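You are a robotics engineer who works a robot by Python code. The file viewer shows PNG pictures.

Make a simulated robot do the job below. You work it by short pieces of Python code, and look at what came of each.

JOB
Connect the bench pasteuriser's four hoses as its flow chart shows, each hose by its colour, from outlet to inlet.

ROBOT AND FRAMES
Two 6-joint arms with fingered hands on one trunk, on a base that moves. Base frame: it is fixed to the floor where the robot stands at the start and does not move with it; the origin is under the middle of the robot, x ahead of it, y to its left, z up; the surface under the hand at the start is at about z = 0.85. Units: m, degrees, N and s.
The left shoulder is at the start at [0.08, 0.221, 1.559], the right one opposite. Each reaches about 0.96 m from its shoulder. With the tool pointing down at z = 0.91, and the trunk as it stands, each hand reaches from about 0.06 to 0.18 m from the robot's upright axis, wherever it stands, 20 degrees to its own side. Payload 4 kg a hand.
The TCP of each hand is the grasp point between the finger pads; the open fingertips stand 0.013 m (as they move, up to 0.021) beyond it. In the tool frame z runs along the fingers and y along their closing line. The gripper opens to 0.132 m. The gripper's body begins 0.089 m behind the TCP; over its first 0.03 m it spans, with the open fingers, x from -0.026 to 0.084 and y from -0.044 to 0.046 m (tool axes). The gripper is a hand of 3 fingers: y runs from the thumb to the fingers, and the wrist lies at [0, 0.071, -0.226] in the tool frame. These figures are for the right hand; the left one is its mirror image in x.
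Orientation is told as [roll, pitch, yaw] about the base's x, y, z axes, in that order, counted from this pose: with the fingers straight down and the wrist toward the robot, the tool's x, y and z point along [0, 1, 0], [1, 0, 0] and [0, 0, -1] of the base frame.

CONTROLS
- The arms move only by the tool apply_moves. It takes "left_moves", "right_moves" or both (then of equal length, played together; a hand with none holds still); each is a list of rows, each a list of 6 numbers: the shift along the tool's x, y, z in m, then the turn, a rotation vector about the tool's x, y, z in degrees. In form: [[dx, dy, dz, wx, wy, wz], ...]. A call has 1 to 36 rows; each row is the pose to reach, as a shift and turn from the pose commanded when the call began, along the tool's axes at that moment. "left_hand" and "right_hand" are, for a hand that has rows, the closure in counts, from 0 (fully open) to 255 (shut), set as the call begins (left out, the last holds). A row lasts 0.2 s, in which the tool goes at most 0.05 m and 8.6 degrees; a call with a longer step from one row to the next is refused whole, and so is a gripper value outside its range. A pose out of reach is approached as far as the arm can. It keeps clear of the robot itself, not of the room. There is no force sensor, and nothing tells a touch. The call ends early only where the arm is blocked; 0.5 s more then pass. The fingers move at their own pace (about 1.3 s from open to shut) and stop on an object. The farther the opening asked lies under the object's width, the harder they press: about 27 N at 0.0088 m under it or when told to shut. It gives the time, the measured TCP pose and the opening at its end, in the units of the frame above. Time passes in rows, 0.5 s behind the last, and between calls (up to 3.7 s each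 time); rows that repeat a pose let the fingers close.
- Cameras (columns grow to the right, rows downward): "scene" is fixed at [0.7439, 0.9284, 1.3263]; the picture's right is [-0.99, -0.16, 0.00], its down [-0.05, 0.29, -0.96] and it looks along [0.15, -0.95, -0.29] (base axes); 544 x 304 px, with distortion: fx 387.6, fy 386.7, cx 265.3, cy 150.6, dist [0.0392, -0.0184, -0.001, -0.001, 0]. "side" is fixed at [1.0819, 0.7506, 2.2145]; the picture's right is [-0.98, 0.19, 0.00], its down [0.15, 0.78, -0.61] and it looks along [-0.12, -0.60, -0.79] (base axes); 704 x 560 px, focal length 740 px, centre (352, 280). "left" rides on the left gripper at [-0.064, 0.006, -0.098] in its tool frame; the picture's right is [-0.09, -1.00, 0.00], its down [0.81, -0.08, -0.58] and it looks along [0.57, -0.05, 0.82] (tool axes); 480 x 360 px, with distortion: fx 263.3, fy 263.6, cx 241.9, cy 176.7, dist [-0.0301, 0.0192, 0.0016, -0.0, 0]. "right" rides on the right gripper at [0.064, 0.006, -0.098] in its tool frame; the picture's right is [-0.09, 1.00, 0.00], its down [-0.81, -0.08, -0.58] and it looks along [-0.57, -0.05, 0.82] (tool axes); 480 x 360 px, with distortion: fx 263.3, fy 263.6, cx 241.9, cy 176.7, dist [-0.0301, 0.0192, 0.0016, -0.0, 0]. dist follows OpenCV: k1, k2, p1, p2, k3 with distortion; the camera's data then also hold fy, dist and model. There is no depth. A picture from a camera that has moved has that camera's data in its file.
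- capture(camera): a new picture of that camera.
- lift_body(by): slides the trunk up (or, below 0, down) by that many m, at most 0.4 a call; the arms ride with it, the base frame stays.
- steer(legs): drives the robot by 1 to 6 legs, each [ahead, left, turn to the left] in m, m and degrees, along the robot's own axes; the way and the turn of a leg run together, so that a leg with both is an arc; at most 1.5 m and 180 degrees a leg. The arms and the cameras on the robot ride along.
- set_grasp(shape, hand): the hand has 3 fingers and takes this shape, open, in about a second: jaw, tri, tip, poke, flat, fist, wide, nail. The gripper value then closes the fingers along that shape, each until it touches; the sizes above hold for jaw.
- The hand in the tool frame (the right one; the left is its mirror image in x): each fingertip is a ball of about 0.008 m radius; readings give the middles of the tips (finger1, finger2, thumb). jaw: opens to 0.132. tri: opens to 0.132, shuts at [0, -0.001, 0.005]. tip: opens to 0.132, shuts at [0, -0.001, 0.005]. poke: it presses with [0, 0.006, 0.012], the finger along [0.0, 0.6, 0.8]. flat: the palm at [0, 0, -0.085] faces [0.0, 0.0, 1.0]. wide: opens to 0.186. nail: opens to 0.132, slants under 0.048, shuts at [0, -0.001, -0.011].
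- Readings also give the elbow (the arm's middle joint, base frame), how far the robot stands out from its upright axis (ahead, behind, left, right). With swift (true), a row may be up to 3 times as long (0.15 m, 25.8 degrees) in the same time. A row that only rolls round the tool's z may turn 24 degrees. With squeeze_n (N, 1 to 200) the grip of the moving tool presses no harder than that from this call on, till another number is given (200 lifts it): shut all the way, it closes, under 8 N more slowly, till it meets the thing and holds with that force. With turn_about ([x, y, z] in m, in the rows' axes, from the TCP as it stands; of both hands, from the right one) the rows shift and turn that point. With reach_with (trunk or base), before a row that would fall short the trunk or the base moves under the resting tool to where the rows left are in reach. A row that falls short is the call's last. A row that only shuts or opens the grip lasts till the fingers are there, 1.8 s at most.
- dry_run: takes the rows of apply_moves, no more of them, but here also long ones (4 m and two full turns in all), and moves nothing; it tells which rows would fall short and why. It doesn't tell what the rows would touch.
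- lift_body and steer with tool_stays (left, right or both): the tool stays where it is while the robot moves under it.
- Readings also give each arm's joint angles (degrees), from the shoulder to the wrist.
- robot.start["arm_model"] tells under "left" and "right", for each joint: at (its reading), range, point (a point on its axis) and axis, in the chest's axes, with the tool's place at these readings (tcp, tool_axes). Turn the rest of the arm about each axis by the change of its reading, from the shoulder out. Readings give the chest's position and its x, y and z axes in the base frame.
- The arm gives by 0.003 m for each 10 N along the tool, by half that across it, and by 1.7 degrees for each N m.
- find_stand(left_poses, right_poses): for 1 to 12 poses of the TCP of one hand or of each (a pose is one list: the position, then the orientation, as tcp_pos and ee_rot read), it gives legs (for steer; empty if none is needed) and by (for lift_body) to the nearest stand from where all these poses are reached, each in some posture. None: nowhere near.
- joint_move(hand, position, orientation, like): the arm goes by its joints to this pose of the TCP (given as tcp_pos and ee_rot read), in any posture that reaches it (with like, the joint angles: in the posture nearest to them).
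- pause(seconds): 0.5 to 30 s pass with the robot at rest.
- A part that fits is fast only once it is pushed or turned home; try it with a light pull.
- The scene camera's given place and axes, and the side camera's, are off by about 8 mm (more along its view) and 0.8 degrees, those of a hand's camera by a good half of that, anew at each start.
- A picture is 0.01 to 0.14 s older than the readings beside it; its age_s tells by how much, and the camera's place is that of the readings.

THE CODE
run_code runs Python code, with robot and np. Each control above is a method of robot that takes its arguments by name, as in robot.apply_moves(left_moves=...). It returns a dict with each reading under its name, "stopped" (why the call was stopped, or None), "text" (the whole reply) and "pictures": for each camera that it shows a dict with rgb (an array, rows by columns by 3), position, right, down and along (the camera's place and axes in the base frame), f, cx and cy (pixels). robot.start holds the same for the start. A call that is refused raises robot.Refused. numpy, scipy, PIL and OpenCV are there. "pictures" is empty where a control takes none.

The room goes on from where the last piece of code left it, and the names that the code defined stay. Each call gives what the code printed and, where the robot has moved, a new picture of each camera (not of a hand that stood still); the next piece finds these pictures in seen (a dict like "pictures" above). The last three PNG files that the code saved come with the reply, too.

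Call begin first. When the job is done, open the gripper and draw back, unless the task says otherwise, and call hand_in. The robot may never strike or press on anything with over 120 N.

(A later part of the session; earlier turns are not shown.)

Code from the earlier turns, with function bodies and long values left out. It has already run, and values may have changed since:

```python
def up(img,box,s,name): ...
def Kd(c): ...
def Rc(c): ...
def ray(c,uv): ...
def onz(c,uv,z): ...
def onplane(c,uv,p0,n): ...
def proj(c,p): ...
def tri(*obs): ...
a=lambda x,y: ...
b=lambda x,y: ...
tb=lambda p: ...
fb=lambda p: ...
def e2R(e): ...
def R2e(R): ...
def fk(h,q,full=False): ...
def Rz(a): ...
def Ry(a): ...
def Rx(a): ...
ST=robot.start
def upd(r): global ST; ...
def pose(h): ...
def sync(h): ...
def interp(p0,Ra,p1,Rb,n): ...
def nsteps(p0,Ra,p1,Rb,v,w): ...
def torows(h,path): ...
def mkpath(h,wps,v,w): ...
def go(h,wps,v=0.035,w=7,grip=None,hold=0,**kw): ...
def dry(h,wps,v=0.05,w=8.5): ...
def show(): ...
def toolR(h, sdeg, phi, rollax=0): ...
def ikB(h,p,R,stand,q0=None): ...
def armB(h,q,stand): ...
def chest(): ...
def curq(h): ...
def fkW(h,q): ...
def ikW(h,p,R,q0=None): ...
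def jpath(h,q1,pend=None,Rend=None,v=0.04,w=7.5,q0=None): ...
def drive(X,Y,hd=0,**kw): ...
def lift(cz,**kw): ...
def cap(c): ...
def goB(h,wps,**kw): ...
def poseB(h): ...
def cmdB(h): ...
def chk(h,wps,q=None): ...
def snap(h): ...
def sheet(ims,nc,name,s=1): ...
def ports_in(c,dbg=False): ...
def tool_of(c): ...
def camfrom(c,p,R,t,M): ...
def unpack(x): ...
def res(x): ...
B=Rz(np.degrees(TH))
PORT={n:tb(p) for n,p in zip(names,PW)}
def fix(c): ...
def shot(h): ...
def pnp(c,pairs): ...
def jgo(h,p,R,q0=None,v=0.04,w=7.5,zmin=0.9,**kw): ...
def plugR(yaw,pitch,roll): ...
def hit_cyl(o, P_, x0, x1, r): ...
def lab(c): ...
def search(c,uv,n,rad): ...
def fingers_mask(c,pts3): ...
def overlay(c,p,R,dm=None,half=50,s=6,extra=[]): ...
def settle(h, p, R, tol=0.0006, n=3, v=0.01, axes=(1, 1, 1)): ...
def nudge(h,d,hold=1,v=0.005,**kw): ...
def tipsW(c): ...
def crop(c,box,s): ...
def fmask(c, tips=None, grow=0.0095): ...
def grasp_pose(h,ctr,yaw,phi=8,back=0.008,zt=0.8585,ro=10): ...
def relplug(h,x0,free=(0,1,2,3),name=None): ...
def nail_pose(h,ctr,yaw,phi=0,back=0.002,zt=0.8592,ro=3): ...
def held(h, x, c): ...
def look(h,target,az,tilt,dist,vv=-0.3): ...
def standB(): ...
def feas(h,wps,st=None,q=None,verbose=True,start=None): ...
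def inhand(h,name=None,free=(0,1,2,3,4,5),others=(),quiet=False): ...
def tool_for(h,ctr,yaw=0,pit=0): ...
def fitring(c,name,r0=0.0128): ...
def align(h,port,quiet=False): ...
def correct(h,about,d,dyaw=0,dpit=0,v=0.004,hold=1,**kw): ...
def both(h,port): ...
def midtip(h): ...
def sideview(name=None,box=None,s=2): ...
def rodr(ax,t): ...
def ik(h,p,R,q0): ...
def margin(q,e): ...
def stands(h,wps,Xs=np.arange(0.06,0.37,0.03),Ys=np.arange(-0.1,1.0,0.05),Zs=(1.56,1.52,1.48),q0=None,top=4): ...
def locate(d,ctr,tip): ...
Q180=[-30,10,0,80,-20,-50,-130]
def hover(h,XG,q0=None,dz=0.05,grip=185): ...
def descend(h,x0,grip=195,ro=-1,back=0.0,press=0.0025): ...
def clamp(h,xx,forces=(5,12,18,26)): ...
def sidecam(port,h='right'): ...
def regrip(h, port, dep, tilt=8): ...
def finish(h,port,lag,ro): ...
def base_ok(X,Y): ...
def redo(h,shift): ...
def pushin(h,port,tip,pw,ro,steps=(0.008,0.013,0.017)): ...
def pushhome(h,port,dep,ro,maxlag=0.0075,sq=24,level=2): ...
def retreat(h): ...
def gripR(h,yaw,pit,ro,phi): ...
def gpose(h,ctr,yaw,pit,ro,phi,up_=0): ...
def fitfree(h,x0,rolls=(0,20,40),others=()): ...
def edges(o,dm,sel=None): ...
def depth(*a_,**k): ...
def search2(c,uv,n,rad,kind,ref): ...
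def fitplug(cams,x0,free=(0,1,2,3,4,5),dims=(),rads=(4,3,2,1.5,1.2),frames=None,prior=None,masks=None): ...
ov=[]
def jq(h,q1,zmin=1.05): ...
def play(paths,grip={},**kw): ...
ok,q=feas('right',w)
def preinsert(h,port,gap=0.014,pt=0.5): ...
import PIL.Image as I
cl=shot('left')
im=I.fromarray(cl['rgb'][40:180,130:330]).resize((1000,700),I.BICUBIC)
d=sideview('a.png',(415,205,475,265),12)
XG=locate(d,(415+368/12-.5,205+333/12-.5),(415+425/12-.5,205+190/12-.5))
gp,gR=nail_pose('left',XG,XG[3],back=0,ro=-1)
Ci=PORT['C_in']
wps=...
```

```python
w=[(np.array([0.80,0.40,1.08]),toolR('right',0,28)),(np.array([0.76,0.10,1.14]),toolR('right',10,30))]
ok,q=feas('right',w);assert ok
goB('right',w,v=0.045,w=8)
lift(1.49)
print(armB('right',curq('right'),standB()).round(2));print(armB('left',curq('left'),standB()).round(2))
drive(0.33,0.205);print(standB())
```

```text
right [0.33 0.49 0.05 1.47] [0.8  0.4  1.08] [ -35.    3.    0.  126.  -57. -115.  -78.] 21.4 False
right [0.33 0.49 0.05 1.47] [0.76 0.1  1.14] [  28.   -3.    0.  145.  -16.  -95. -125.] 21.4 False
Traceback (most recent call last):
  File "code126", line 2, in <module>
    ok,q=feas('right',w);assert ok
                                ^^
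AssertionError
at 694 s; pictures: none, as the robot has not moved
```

```python
for w in ([(np.array([0.84,0.40,1.05]),toolR('right',10,25)),(np.array([0.82,0.10,1.10]),toolR('right',10,28))],
          [(np.array([0.86,0.42,1.03]),toolR('right',10,30)),(np.array([0.85,0.28,1.08]),toolR('right',15,35)),(np.array([0.80,0.10,1.10]),toolR('right',10,30))]):
    ok,q=feas('right',w)
    if ok: break
assert ok
goB('right',w,v=0.045,w=8)
lift(1.49)
print(armB('right',curq('right'),standB()).round(2));print(armB('left',curq('left'),standB()).round(2))
```

```text
right [0.33 0.49 0.05 1.47] [0.84 0.4  1.05] [ -29.    4.    0.  119.  -49. -108.  -84.] 0.0 True
right [0.33 0.49 0.05 1.47] [0.82 0.1  1.1 ] [  22.    1.    0.  133.  -21.  -90. -120.] 0.0 True
[[0.41 0.27 1.59]
 [0.41 0.27 1.49]
 [0.41 0.27 1.37]
 [0.45 0.26 1.11]
 [0.54 0.22 1.16]
 [0.7  0.15 1.32]
 [0.73 0.11 1.27]]
[[0.41 0.71 1.59]
 [0.41 0.71 1.49]
 [0.4  0.71 1.37]
 [0.43 0.72 1.11]
 [0.52 0.77 1.16]
 [0.68 0.85 1.31]
 [0.71 0.89 1.26]]
at 698 s; pictures: scene, right, left, side
```

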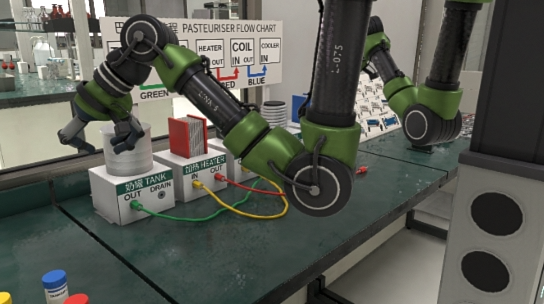

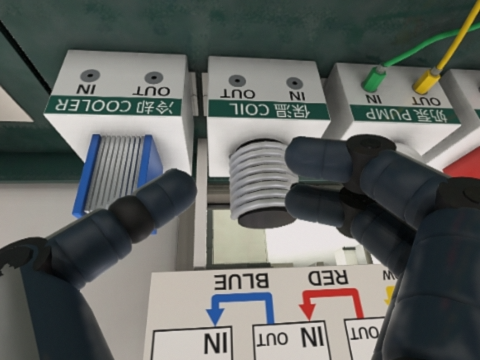

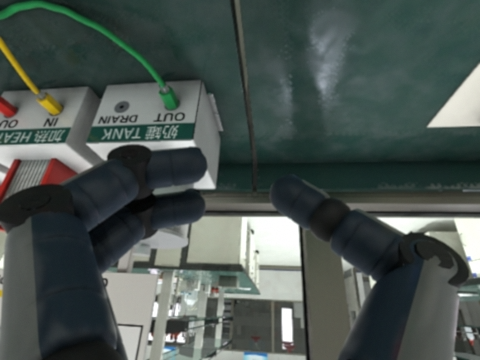

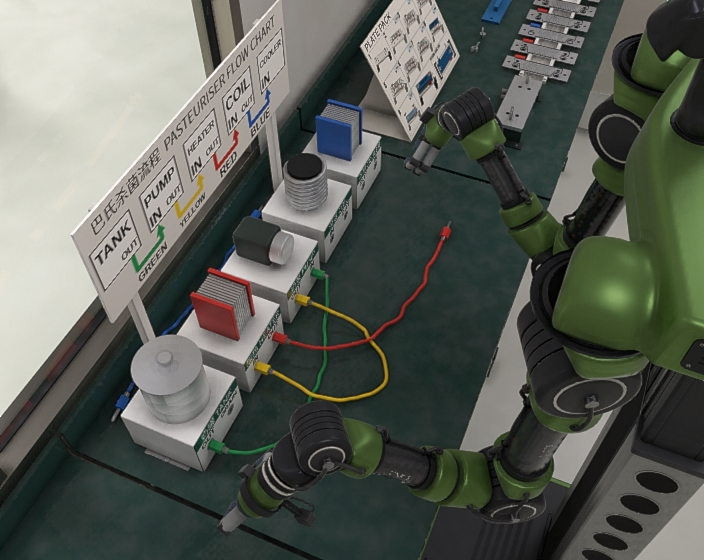

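```python
drive(0.33,0.21);print(standB())
d=sideview();XG=locate(d,(415+368/12-.5,205+333/12-.5),(415+425/12-.5,205+190/12-.5))
gp,gR=nail_pose('left',XG,XG[3],back=0,ro=-1)
q,e=ikW('left',fb(gp+[0,0,.09]),B@gR,Q180);print(q.round(0),e)
path=jpath('left',q,fb(gp+[0,0,.09]),B@gR);print(np.array([tb(p) for p,R in path[::2]]).round(2))
```

```text
(np.float64(0.33040140705236365), np.float64(0.21471462506736297), np.float64(-0.3548317945074544), 1.4868)
[ -56.   12.    0.   89.  -35.  -80. -121.] 2.8219293965100108e-05
[[0.82 0.59 1.1 ]
 [0.85 0.53 1.08]
 [0.87 0.47 1.06]
 [0.88 0.4  1.04]
 [0.88 0.33 1.02]
 [0.87 0.26 1.  ]
 [0.84 0.19 0.98]
 [0.81 0.13 0.96]
 [0.76 0.07 0.95]]
at 700 s; pictures: scene, right, left, side
```

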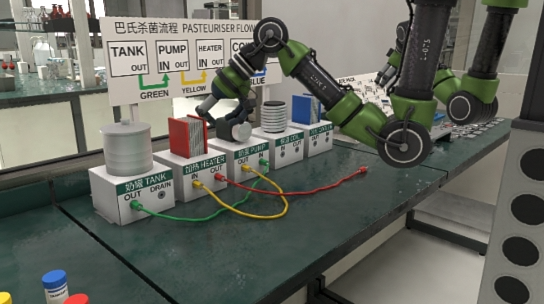

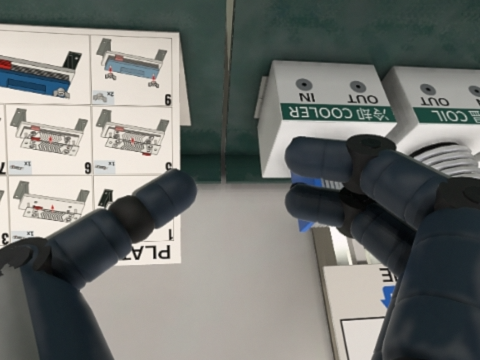

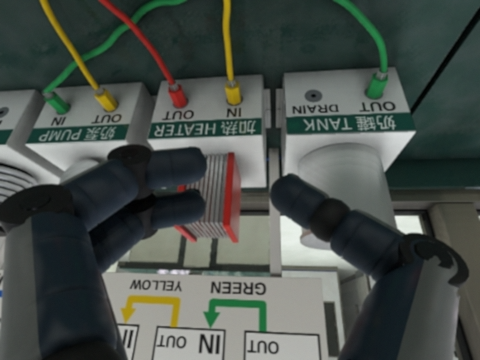

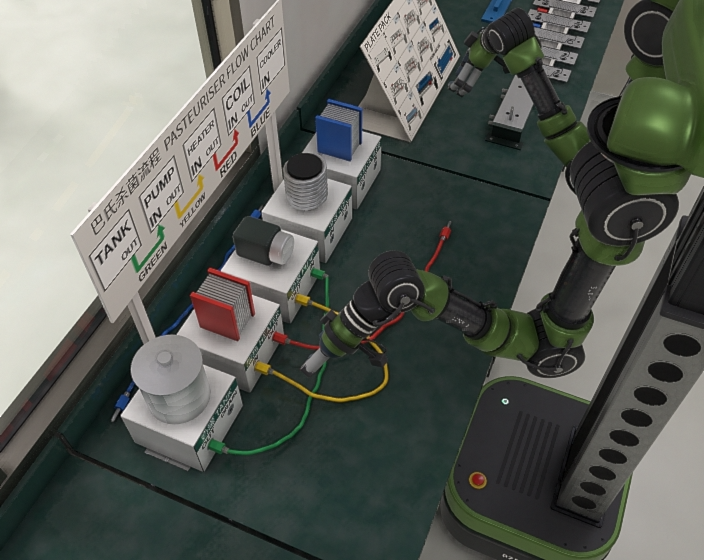

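```python
w=[(np.array([0.76,-0.33,1.15]),toolR('right',-8,30))]
ok,q=feas('right',w);assert ok
goB('right',w,v=0.045,w=8)
c=hover('left',XG,Q180)
xx,c=relplug('left',XG,free=(0,1,3));sheet([c['ov']],1,'a.png',1)
```

```text
right [ 0.33  0.21 -0.35  1.49] [ 0.76 -0.33  1.15] [  43.    7.    0.  130.  -18.  -91. -122.] 0.0 True
plug [  0.7349   0.0437   0.859  -82.7041   0.       0.    ] 0.3 tips [[-18.5, -25.9, 50.9], [5.9, -27.5, 50.5], [-2.3, 25.5, 52.3]] open 0.0362
at 708 s; pictures: scene, right, left, side, a.png
```

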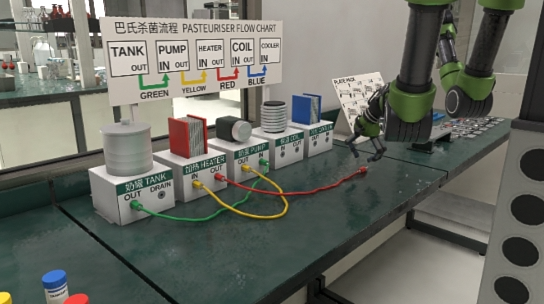

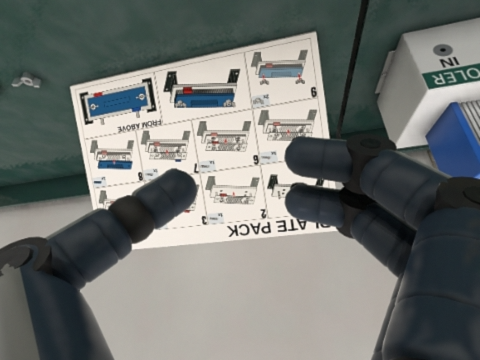

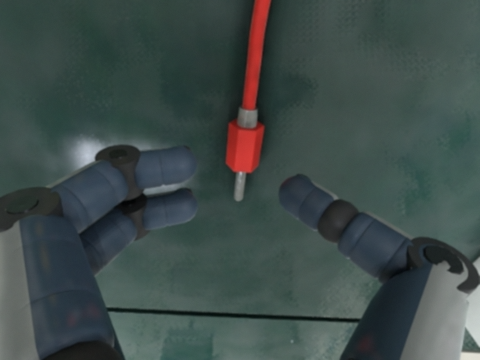

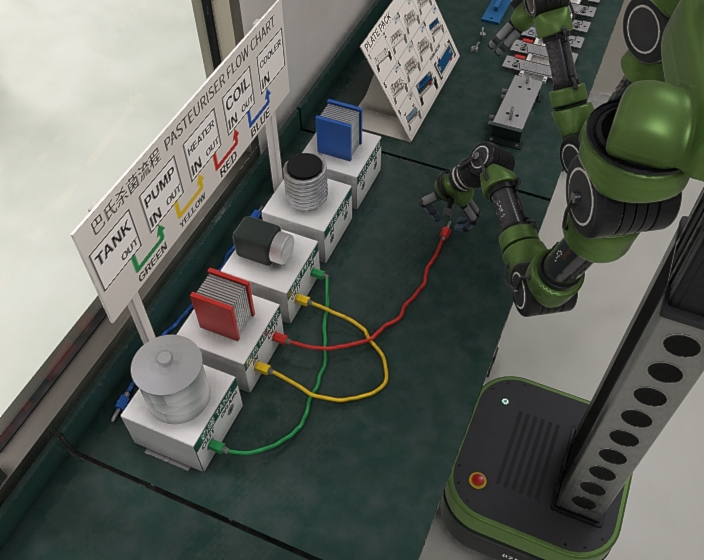

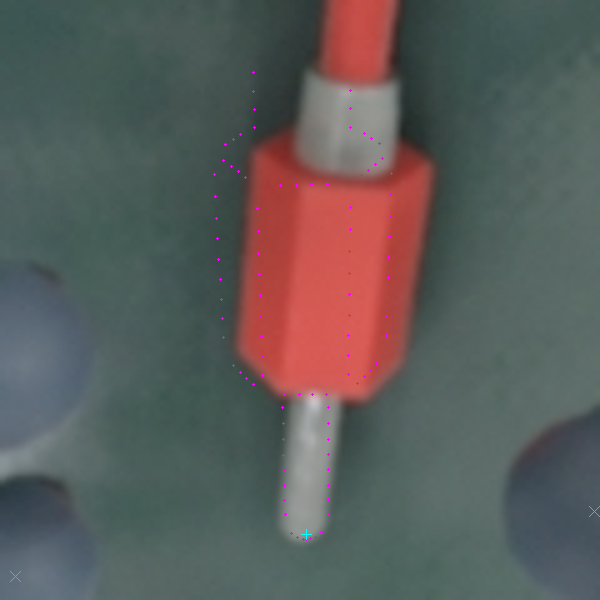

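```python
x0=locate(c,(245,146),(238.5,198));print(x0)
xx,c=relplug('left',x0,free=(0,1,3));sheet([c['ov']],1,'a.png',1)
```

```text
[  0.7391   0.0429   0.859  -88.7171   0.       0.    ]
plug [  0.7383   0.0439   0.859  -88.2717   0.       0.    ] 0.38 tips [[-15.9, -31.1, 50.9], [8.6, -30.3, 50.5], [-4.7, 21.7, 52.3]] open 0.0362
at 709 s; pictures: scene, side, a.png
```

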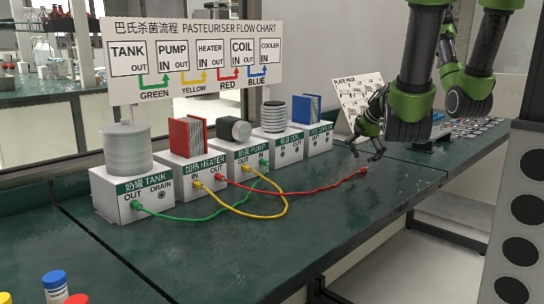

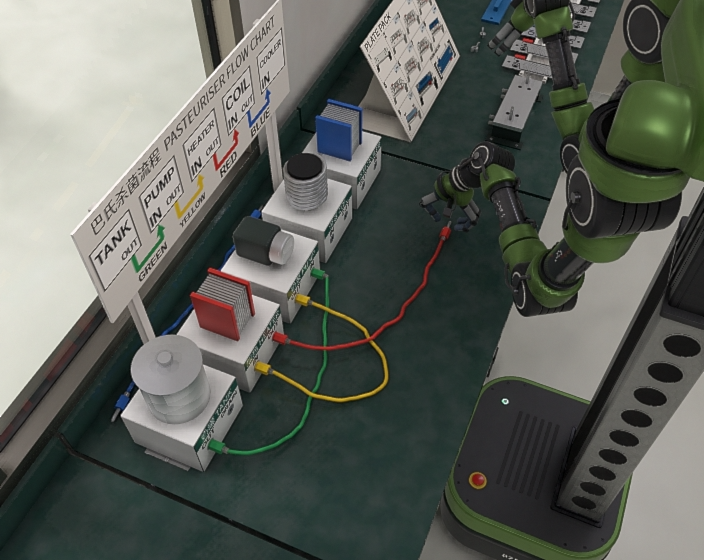

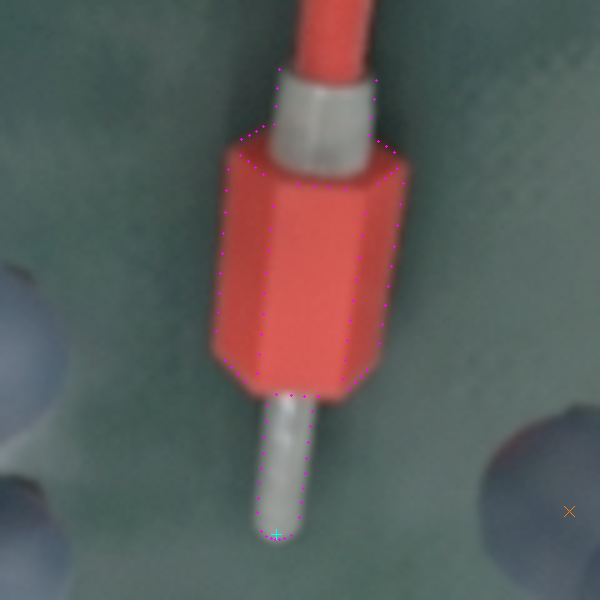

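```python
xx,c=descend('left',xx,back=0.0005);sheet([c['ov']],1,'a.png',1)
```

```text
plug [  0.7384   0.0439   0.859  -88.2627   0.       0.    ] 0.39 tips [[-15.9, -31.1, 50.9], [8.6, -30.3, 50.5], [-4.7, 21.6, 52.3]] open 0.0362
plug [  0.7372   0.0452   0.8596 -88.2881   0.       0.    ] 0.44 tips [[-11.2, -21.2, 11.7], [12.5, -23.0, 13.9], [0.6, 26.9, 15.3]] open 0.0305
corr [ -1.2   0.9 -14.1] -0.2
plug [  0.7375   0.0449   0.8597 -88.1803   0.       0.    ] 0.5 tips [[-12.0, -21.5, -2.8], [11.7, -23.5, -0.5], [0.4, 25.1, 2.5]] open 0.0306
at 714 s; pictures: scene, left, side, a.png
```

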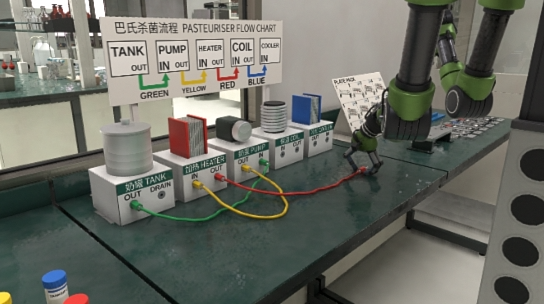

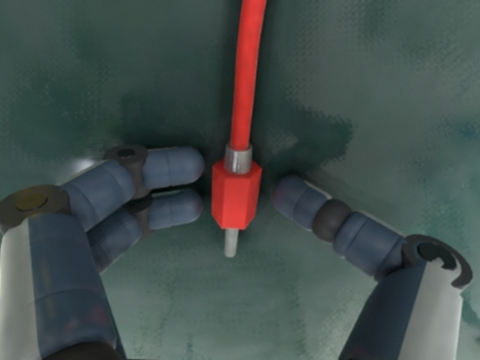

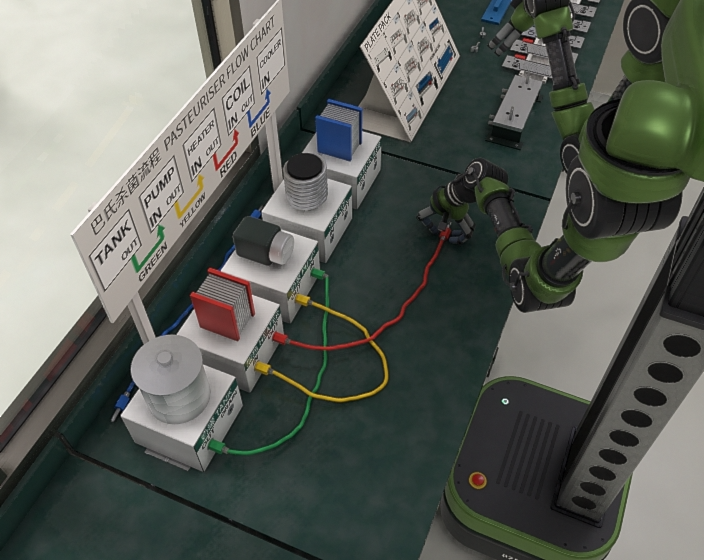

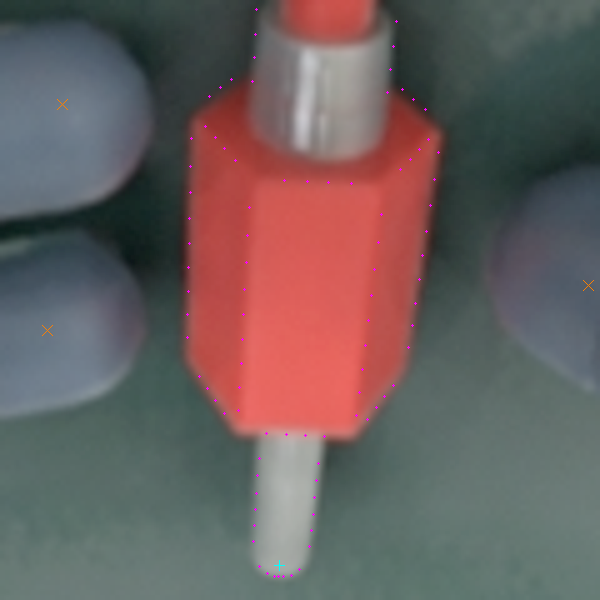

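```python
xx,c=clamp('left',xx)
```

```text
plug [  0.7382   0.0446   0.8595 -88.2149   0.       0.    ] 0.31 tips [[-12.5, -15.5, -2.2], [12.0, -16.7, -1.5], [0.2, 16.6, 1.1]] open 0.017
plug [  0.7383   0.0426   0.8656 -88.4117  -1.8049 -13.4894] 0.41 tips [[-13.9, -15.8, 0.2], [10.2, -16.4, -0.7], [-0.9, 16.4, 1.6]] open 0.0164
plug [  0.7379   0.0425   0.8659 -88.8499  -1.7534 -13.0908] 0.4 tips [[-14.0, -15.3, 0.2], [10.2, -14.6, 0.1], [-1.8, 15.9, 2.5]] open 0.0154
plug [  0.7378   0.0422   0.8659 -88.6525  -2.6946 -12.805 ] 0.37 tips [[-14.4, -15.2, 0.5], [9.8, -14.7, -0.1], [-1.9, 14.6, 3.2]] open 0.0155
plug [  0.7377   0.0435   0.8677 -88.8766  -1.4023 -13.1938] 0.31 tips [[-12.5, -14.1, -2.2], [11.2, -14.5, -1.7], [-0.7, 14.7, 1.2]] open 0.0149
at 725 s; pictures: scene, left, side, a.png
```

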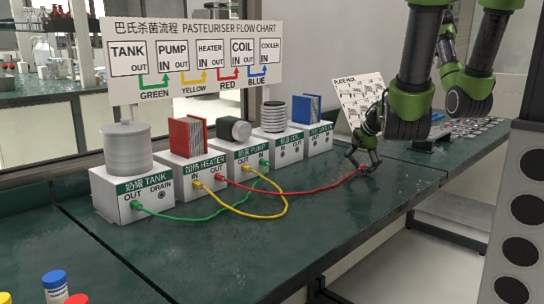

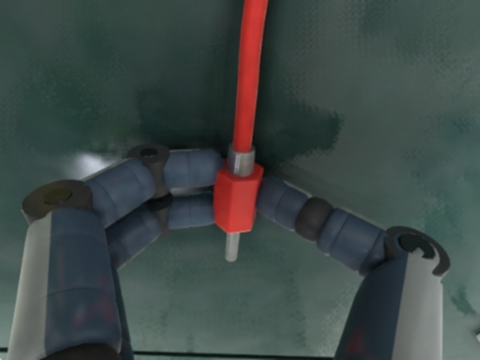

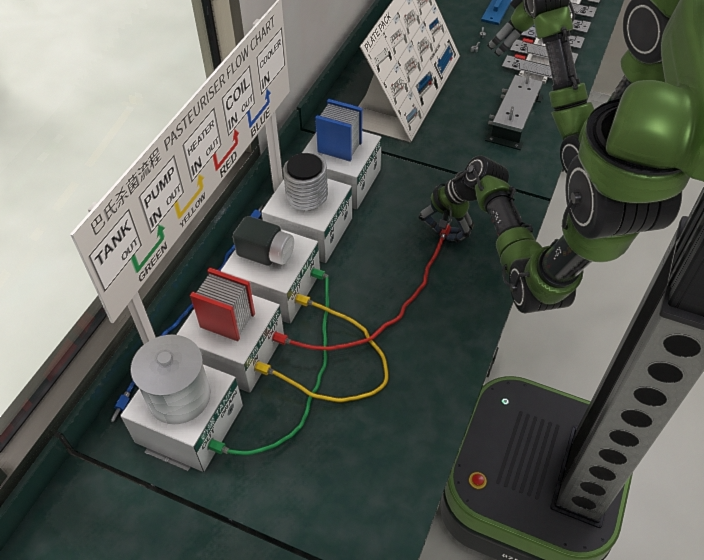

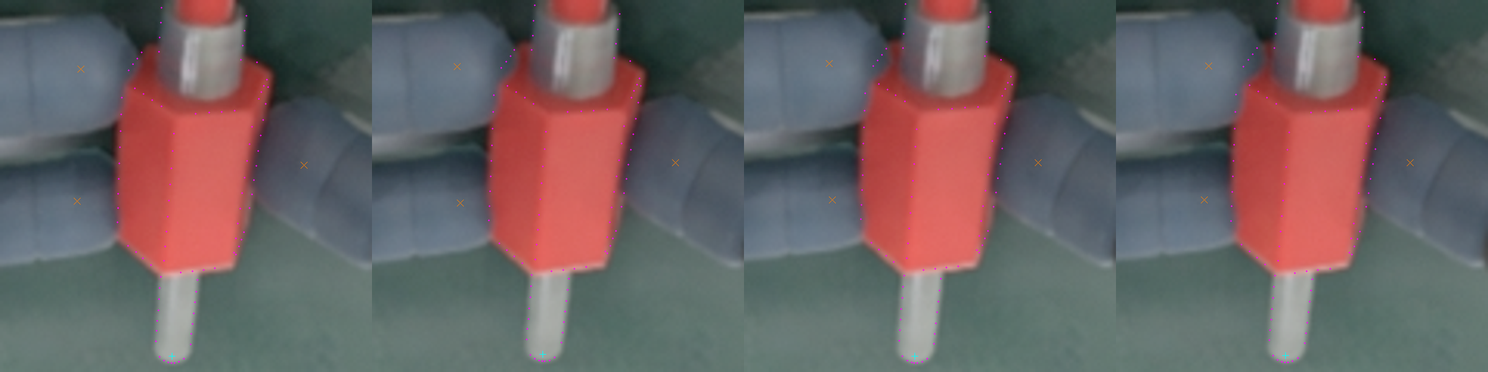

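```python
h='left'
p0,R0=cmdB(h)
w=[(p0+[0,0.005,0.03],R0)]
for ctr,yw in (((0.755,0.11,0.915),-65),((0.80,0.17,0.915),-35),((0.86,0.195,0.912),-8),((0.885,0.198,0.912),0)):
    w.append(tool_for(h,ctr,yw,0))
ok,q=feas(h,w+[tool_for(h,(0.95,0.198,0.9),0,0)]);assert ok
goB(h,w[:3],v=0.015,w=5)
xx,c=inhand(h);ov=[c['ov']]
goB(h,w[3:],v=0.015,w=5)
xx,c=inhand(h);ov.append(c['ov']);sheet(ov,2,'a.png',.8)
```

```text
left [ 0.33  0.21 -0.35  1.49] [0.7392 0.0474 0.8839] [ -57.   13.    0.   80.  -36.  -72. -116.] 0.0 True
left [ 0.33  0.21 -0.35  1.49] [0.7556 0.1113 0.9023] [ -54.   11.    0.   85.  -44.  -87. -102.] 0.0 True
left [ 0.33  0.21 -0.35  1.49] [0.7995 0.1709 0.9023] [ -43.   15.    0.   79.  -42. -100.  -87.] 0.0 True
left [ 0.33  0.21 -0.35  1.49] [0.8591 0.1955 0.8993] [ -35.   26.    0.   62.  -37. -108.  -68.] 0.0 True
left [ 0.33  0.21 -0.35  1.49] [0.884  0.1983 0.8993] [ -33.   32.    0.   53.  -35. -108.  -61.] 0.0 True
left [ 0.33  0.21 -0.35  1.49] [0.949  0.1983 0.8873] [-30.  61.   0.  12. -34. -82. -47.] 25.4 False
Traceback (most recent call last):
  File "code133", line 6, in <module>
    ok,q=feas(h,w+[tool_for(h,(0.95,0.198,0.9),0,0)]);assert ok
                                                             ^^
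AssertionError
at 725 s; pictures: none, as the robot has not moved
```

```python
goB(h,w[:1],v=0.01,w=5)
lift(1.455,tool_stays='left');print(standB())
xx,c=inhand(h)
w=[tool_for(h,ctr,yw,0) for ctr,yw in (((0.755,0.11,0.915),-65),((0.80,0.17,0.915),-35),((0.86,0.195,0.912),-8),((0.885,0.198,0.912),0))]
ok,q=feas(h,w+[tool_for(h,(0.95,0.198,0.9),0,0)]);assert ok
goB(h,w[:2],v=0.015,w=5)
xx,c=inhand(h);ov=[c['ov']]
goB(h,w[2:],v=0.015,w=5)
xx,c=inhand(h);ov.append(c['ov']);sheet(ov,2,'a.png',.8)
```

```text
OFF left [-0.0013  0.004   0.0012] 178.55642734548627
Traceback (most recent call last):
  File "code134", line 1, in <module>
    goB(h,w[:1],v=0.01,w=5)
    ~~~^^^^^^^^^^^^^^^^^^^^
  File "code11", line 4, in goB
    def goB(h,wps,**kw): return go(h,[(fb(p),B@R) for p,R in wps],**kw)
                                ~~^^^^^^^^^^^^^^^^^^^^^^^^^^^^^^^^^^^^^
  File "code5", line 40, in go
    return play({h:path},{h:grip} if grip is not None else {},**kw)
  File "code112", line 15, in play
    raise RuntimeError(str(r['stopped'])+' | '+'\n'.join(l for l in r['text'].split('\n') if 'short' in l or 'stop' in l))
RuntimeError: None |
at 726 s; pictures: scene, left, side
```

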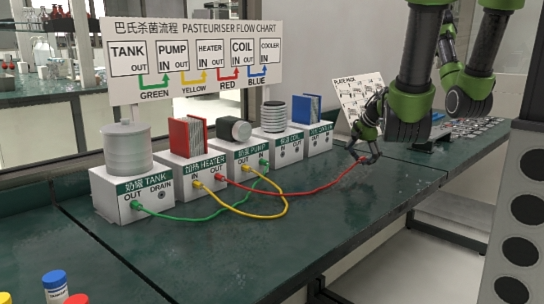

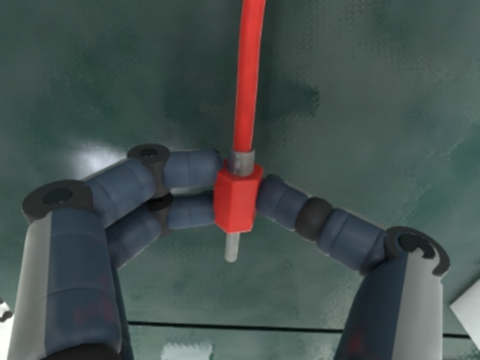

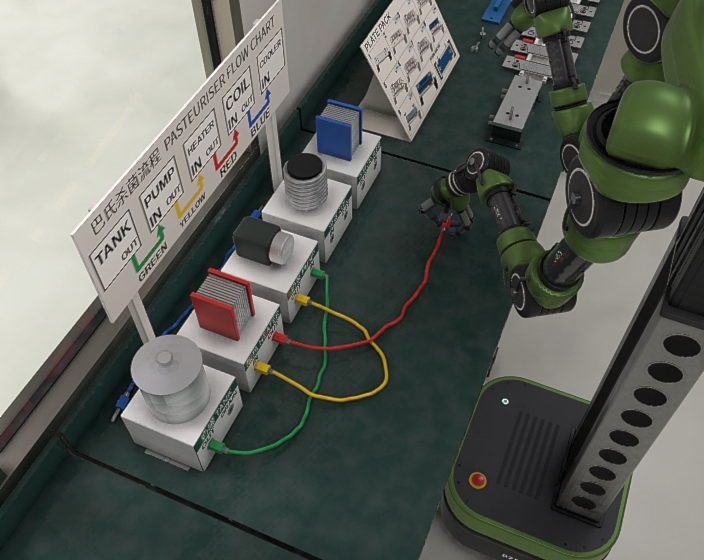

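```python
print({k:v for k,v in ST.items() if k.startswith('left')})
print(pose('left'));print(fkW('left',curq('left')));print(B@w[0][1])
r=robot.pause(seconds=0.5);print(r['text'])
```

```text
{'left_tcp_pos': [0.6369, -0.3761, 0.8851], 'left_ee_rot': [0.3, 0.6, 146.9], 'left_opening': 0.0149, 'left_shape': 'nail', 'left_fingertips': [[-0.0118, 0.0141, -0.0105], [0.0118, 0.0146, -0.0114], [0.0001, -0.0147, -0.0138]], 'left_joint angles': [-56.2, 11.5, 0.0, 81.9, -35.4, -72.3, -117.2], 'left_elbow': [0.5814, 0.0108, 1.1288], "left joints allow a turn about the tool's z of": [40.0, -80.0]}
(array([ 0.6369, -0.3761,  0.8851]), array([[ 0.5205,  0.8538, -0.0065],
       [ 0.8538, -0.5205, -0.0006],
       [-0.0039, -0.0053, -1.    ]]))
(array([ 0.6342, -0.373 ,  0.8853]), array([[-0.5428, -0.8398,  0.0108],
       [-0.8398,  0.5427, -0.0124],
       [ 0.0046, -0.0159, -0.9999]]))
[[-0.5419 -0.8404  0.0122]
 [-0.8405  0.5418 -0.0099]
 [ 0.0017 -0.0156 -0.9999]]
t: 726.4
left_tcp_pos: [0.6368, -0.3764, 0.8851]
left_ee_rot: [0.3, 0.6, 146.9]
left_opening: 0.0149
left_shape: nail
left_fingertips: [[-0.0118, 0.0141, -0.0105], [0.0118, 0.0146, -0.0114], [0.0001, -0.0147, -0.0138]]
left_joint angles: [-56.3, 11.6, 0.0, 81.9, -35.4, -72.3, -117.2]
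left_elbow: [0.5814, 0.0108, 1.1288]
right_tcp_pos: [0.4376, -0.704, 1.1533]
right_ee_rot: [-30.2, 0.0, 47.8]
right_opening: 0.0358
right_shape: nail
right_fingertips: [[0.0111, 0.0255, -0.0106], [-0.0119, 0.0264, -0.0106], [0.0001, -0.0278, -0.01]]
right_joint angles: [43.5, 6.8, 0.0, 131.3, -17.2, -91.8, -122.6]
right_elbow: [0.3479, -0.3192, 1.1218]
trunk travel left (down, up): [-0.74, 0.1]
robot x, y, heading: [0.3937, -0.0108, -34.9]
stands out: [0.482, 0.29, 0.318, 0.618]
chest position: [0.3919, -0.0154, 1.4868]
chest axes: [[0.822, -0.5695, -0.0016], [0.5695, 0.822, 0.0014], [0.0005, -0.0021, 1.0]]
at 726 s; pictures: scene, side
```

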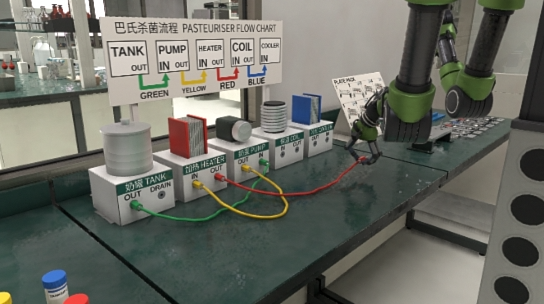

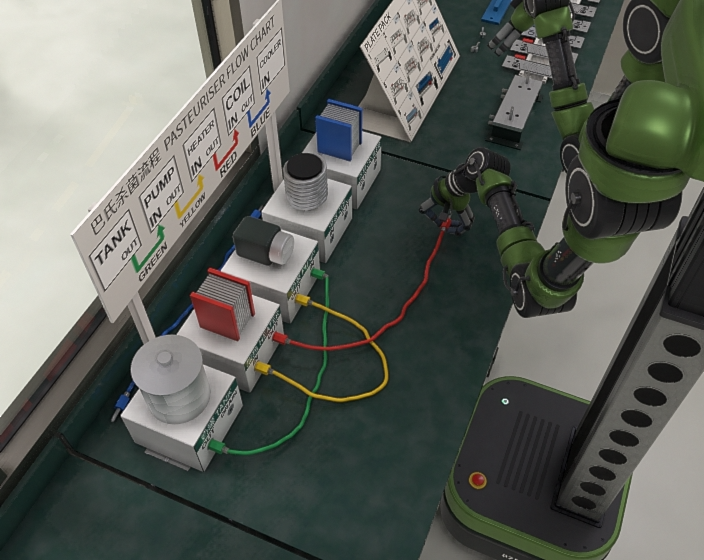

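```python
R0=np.array([[0,1,0],[1,0,0],[0,0,-1.]])
upd(r);print(pose('left')[1].round(3));print(fkW('left',curq('left'))[1].round(3))
sync('left')
# list globals that helpers depend on
import types
fn=[v for v in list(globals().values()) if isinstance(v,types.FunctionType)]
def names(co):
    s=set(co.co_names)
    for k in co.co_consts:
        if isinstance(k,types.CodeType): s|=names(k)
    return s
G=set()
for f_ in fn: G|={n for n in names(f_.__code__) if n in globals() and not isinstance(globals()[n],(types.FunctionType,types.ModuleType))}
print(sorted(G))
```

```text
[[-0.546 -0.838  0.006]
 [-0.838  0.546 -0.01 ]
 [ 0.005 -0.01  -1.   ]]
[[-0.544 -0.839  0.011]
 [-0.839  0.544 -0.014]
 [ 0.006 -0.017 -1.   ]]
['AM', 'B', 'CAL', 'CMD', 'DC', 'DIM', 'HP', 'KM', 'MT', 'NOM', 'OBS', 'PORT', 'R0', 'Rot', 'ST', 'T', 'TH', 'TP', 'USE_TIP', 'idx', 'robot', 'x']
at 726 s; pictures: none, as the robot has not moved
```

```python
lift(1.455,tool_stays='left');print(standB())
xx,c=inhand(h)
w=[tool_for(h,ctr,yw,0) for ctr,yw in (((0.755,0.11,0.915),-65),((0.80,0.17,0.915),-35),((0.86,0.195,0.912),-8),((0.885,0.198,0.912),0))]
ok,q=feas(h,w+[tool_for(h,(0.95,0.198,0.9),0,0)]);assert ok
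goB(h,w[:2],v=0.015,w=5)
xx,c=inhand(h);ov=[c['ov']]
goB(h,w[2:],v=0.015,w=5)
xx,c=inhand(h);ov.append(c['ov']);sheet(ov,2,'a.png',.8)
```

```text
(np.float64(0.33040678789353595), np.float64(0.21435411009326583), np.float64(-0.3548317945074544), 1.4564)
plug [  0.7385   0.0476   0.8951 -88.7302  -3.5784 -13.8675] 0.36 tips [[-14.7, -14.4, 1.1], [9.7, -14.3, 1.2], [-2.7, 14.4, 4.1]] open 0.0149
left [ 0.33  0.21 -0.35  1.46] [0.7533 0.1131 0.9051] [ -52.   12.    0.   89.  -40.  -93. -109.] 0.0 True
left [ 0.33  0.21 -0.35  1.46] [0.7968 0.1717 0.9051] [ -42.   16.    0.   84.  -40. -105.  -93.] 0.0 True
left [ 0.33  0.21 -0.35  1.46] [0.8564 0.1949 0.9022] [ -34.   26.    0.   69.  -35. -112.  -74.] 0.0 True
left [ 0.33  0.21 -0.35  1.46] [0.8814 0.1973 0.9022] [ -31.   31.    0.   62.  -32. -113.  -67.] 0.0 True
left [ 0.33  0.21 -0.35  1.46] [0.9464 0.1973 0.8902] [-28.  46.   0.  32. -31. -99. -62.] 0.0 True
plug [  0.7993   0.1707   0.9151 -35.0927   0.6601 -20.5606] 0.41 tips [[-15.2, -14.5, 2.4], [9.6, -14.8, 1.8], [-3.6, 14.1, 3.1]] open 0.0148
plug [  0.8847   0.1997   0.9125  -0.5739  -0.5043 -19.1227] 0.36 tips [[-16.5, -14.9, 4.7], [8.3, -14.9, 3.9], [-5.1, 13.8, 4.5]] open 0.0148
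at 734 s; pictures: scene, right, left, side, a.png
```

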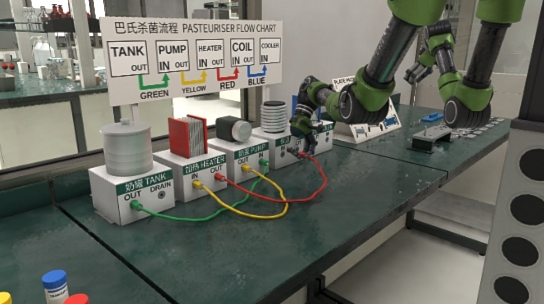

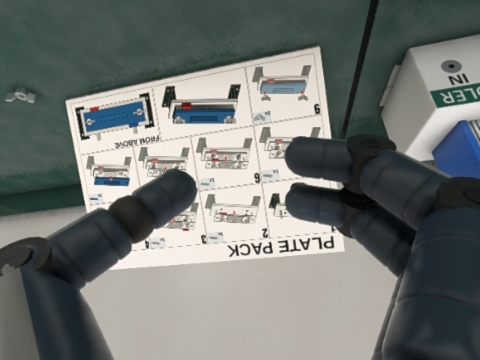

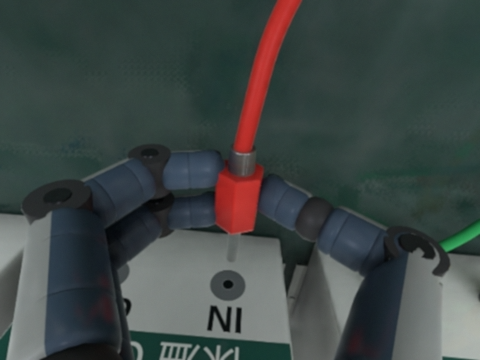

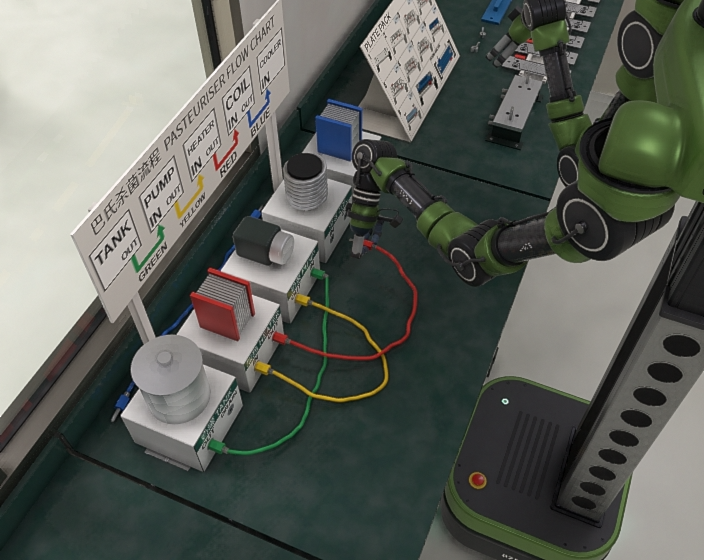

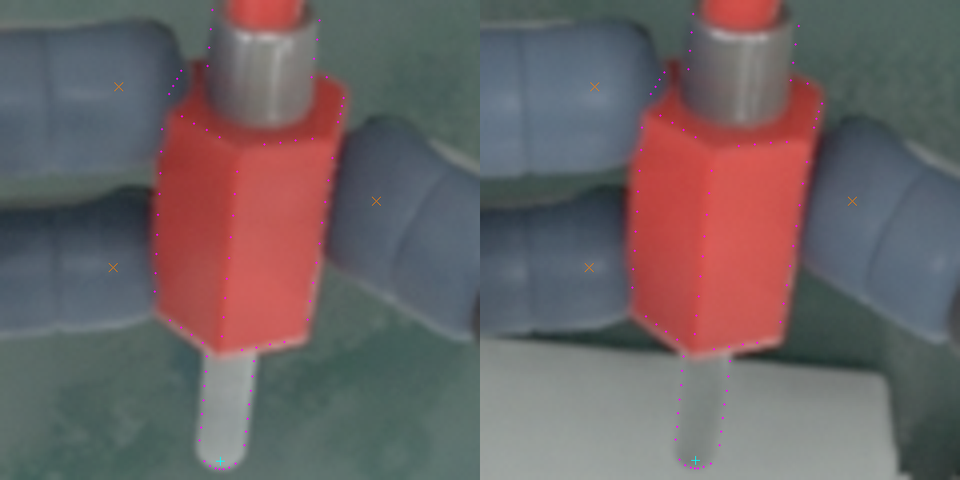

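```python
xx,c,pw,tip=preinsert('left','C_in')
wr=[(np.array([0.80,-0.20,1.08]),toolR('right',10,28)),(np.array([0.86,-0.084,1.03]),toolR('right',45,42)),(np.array([0.905,0.036,0.965]),toolR('right',64,55))]
ok,q=feas('right',wr);assert ok
print(dry('right',[(fb(p),B@R) for p,R in wr]))
```

```text
plug [  0.9084   0.1986   0.9029  -0.3874   0.8863 -21.2551] 0.32 tips [[-15.0, -15.1, 2.9], [9.8, -14.8, 2.3], [-4.0, 13.7, 2.9]] open 0.0148
C_in [ 0.  -0.4 -0.9] tip-port mm [-17.3   0.3   3. ] yaw,pitch [-0.4  0.9]
plug [  0.9197   0.1976   0.8997   0.0152  -0.6006 -20.0911] 0.33 tips [[-15.5, -15.1, 4.2], [9.3, -14.8, 3.0], [-4.5, 13.8, 3.8]] open 0.0146
C_in [ 0.  -0.2 -0.2] tip-port mm [-6.  -0.6  0.4] yaw,pitch [ 0.  -0.6]
[ -3.4     -2.4    -88.3548]
right [ 0.33  0.21 -0.35  1.46] [ 0.8  -0.2   1.08] [  27.   -2.    0.  133.  -17.  -87. -123.] 0.0 True
right [ 0.33  0.21 -0.35  1.46] [ 0.86  -0.084  1.03 ] [  24.   -6.    0.  122.   17.  -63. -144.] 0.0 True
right [ 0.33  0.21 -0.35  1.46] [0.905 0.036 0.965] [  14.   -3.    0.  101.   42.  -47. -161.] 0.0 True
every row is in reach
right fingertips at the last pose, as now bent (base frame): [[0.741, -0.469, 0.959], [0.753, -0.462, 0.979], [0.773, -0.513, 0.969]]
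at 737 s; pictures: scene, left, side, a.png
```

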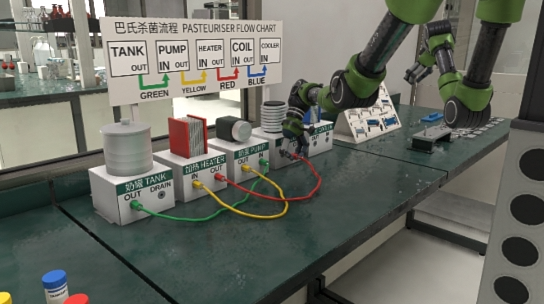

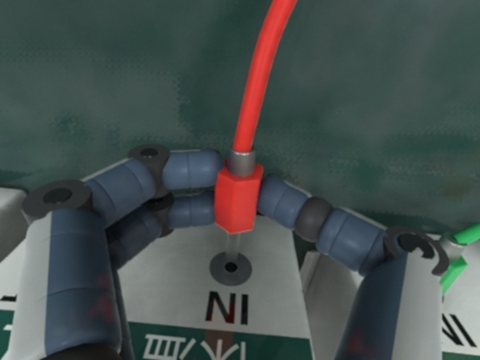

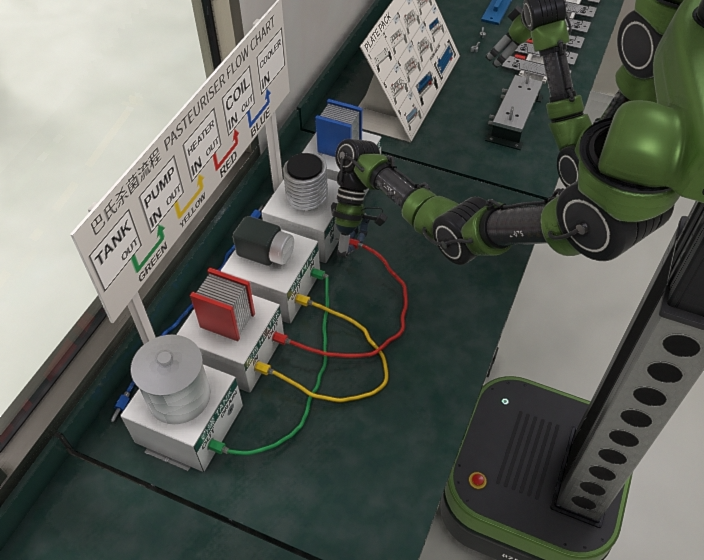

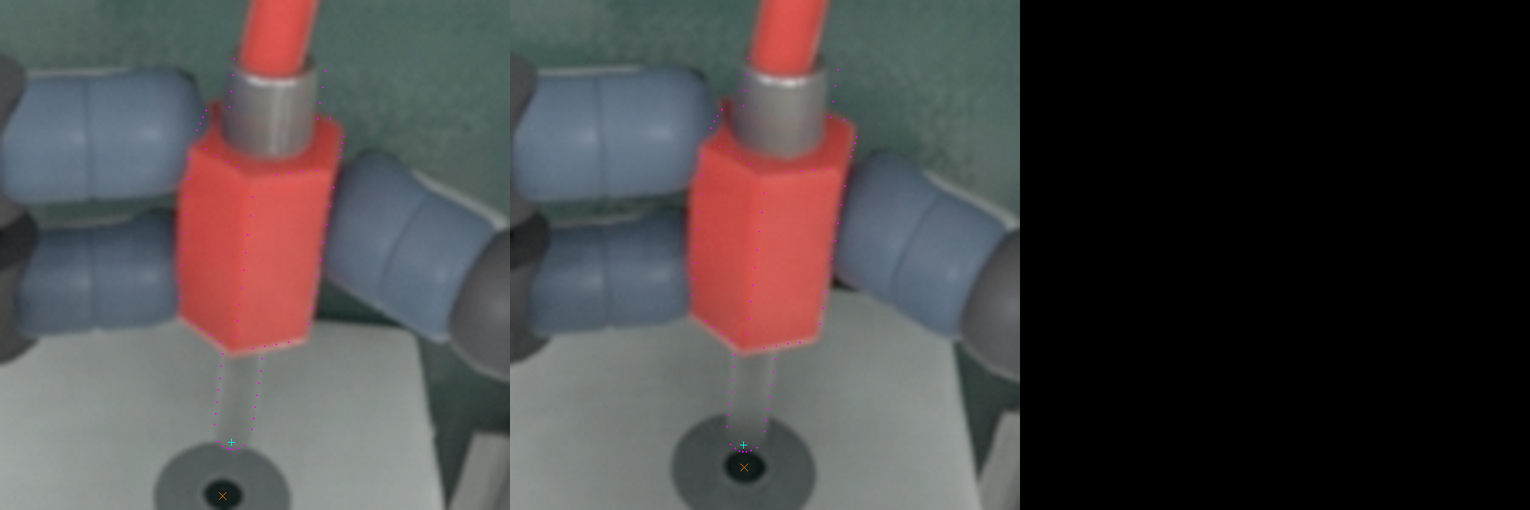

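```python
goB('right',wr,v=0.035,w=8,grip=200,hold=1)
xx,c,pw,tip=both('left','C_in')
```

```text
plug [  0.9197   0.1979   0.8972   0.0468  -1.6946 -20.2805] 0.33 tips [[-15.8, -15.1, 4.7], [8.9, -14.9, 3.1], [-4.9, 13.7, 4.1]] open 0.0145
C_in [ 0.  -0.6 -1.7] tip-port mm [-5.9  0.1  0.3] yaw,pitch [ 0.  -1.7]
at 742 s; pictures: scene, right, side, a.png
```

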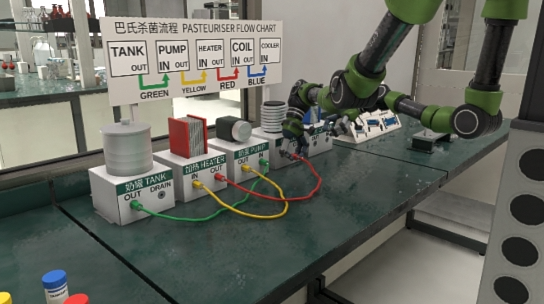

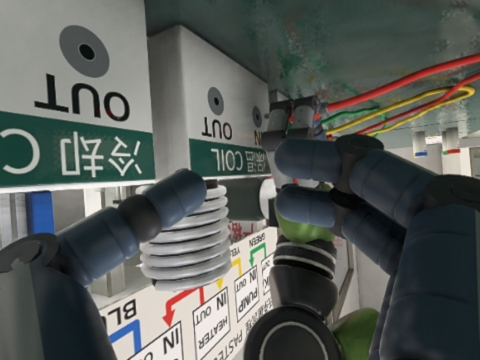

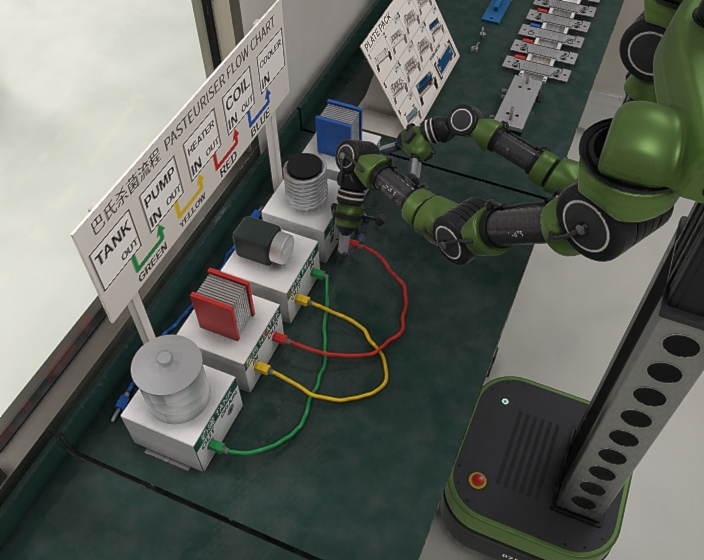

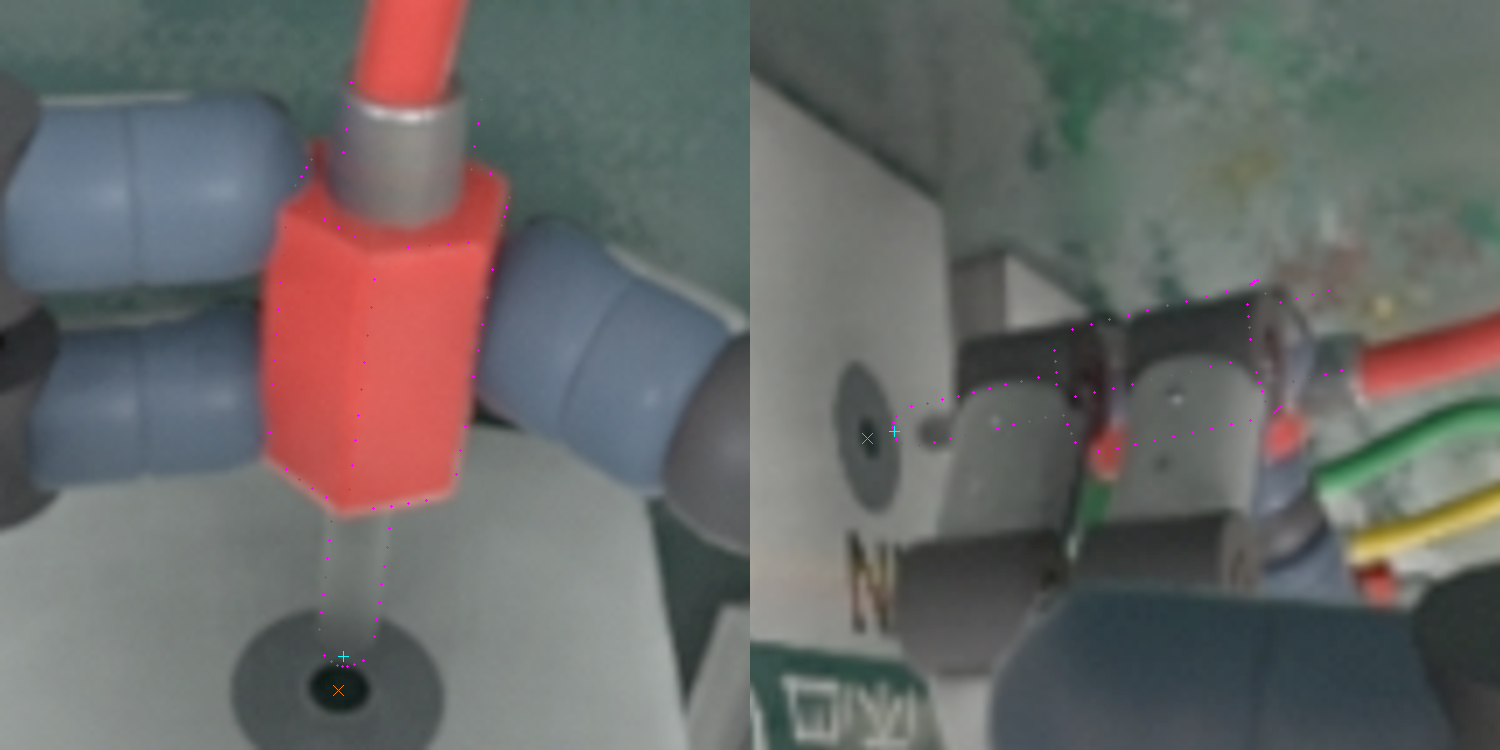

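```python
cr=fix(snap('right'));p2,_=fitring(cr,'C_in');print(p2,pw)
uv=proj(cr,fb(p2));print(uv)
up(cr['rgb'],(245,90,345,140),14,'a.png')
```

```text
[0.9696 0.2006 0.8997] [0.9696 0.1978 0.8983]
[256.7653 116.6138]
at 742 s; pictures: a.png
```

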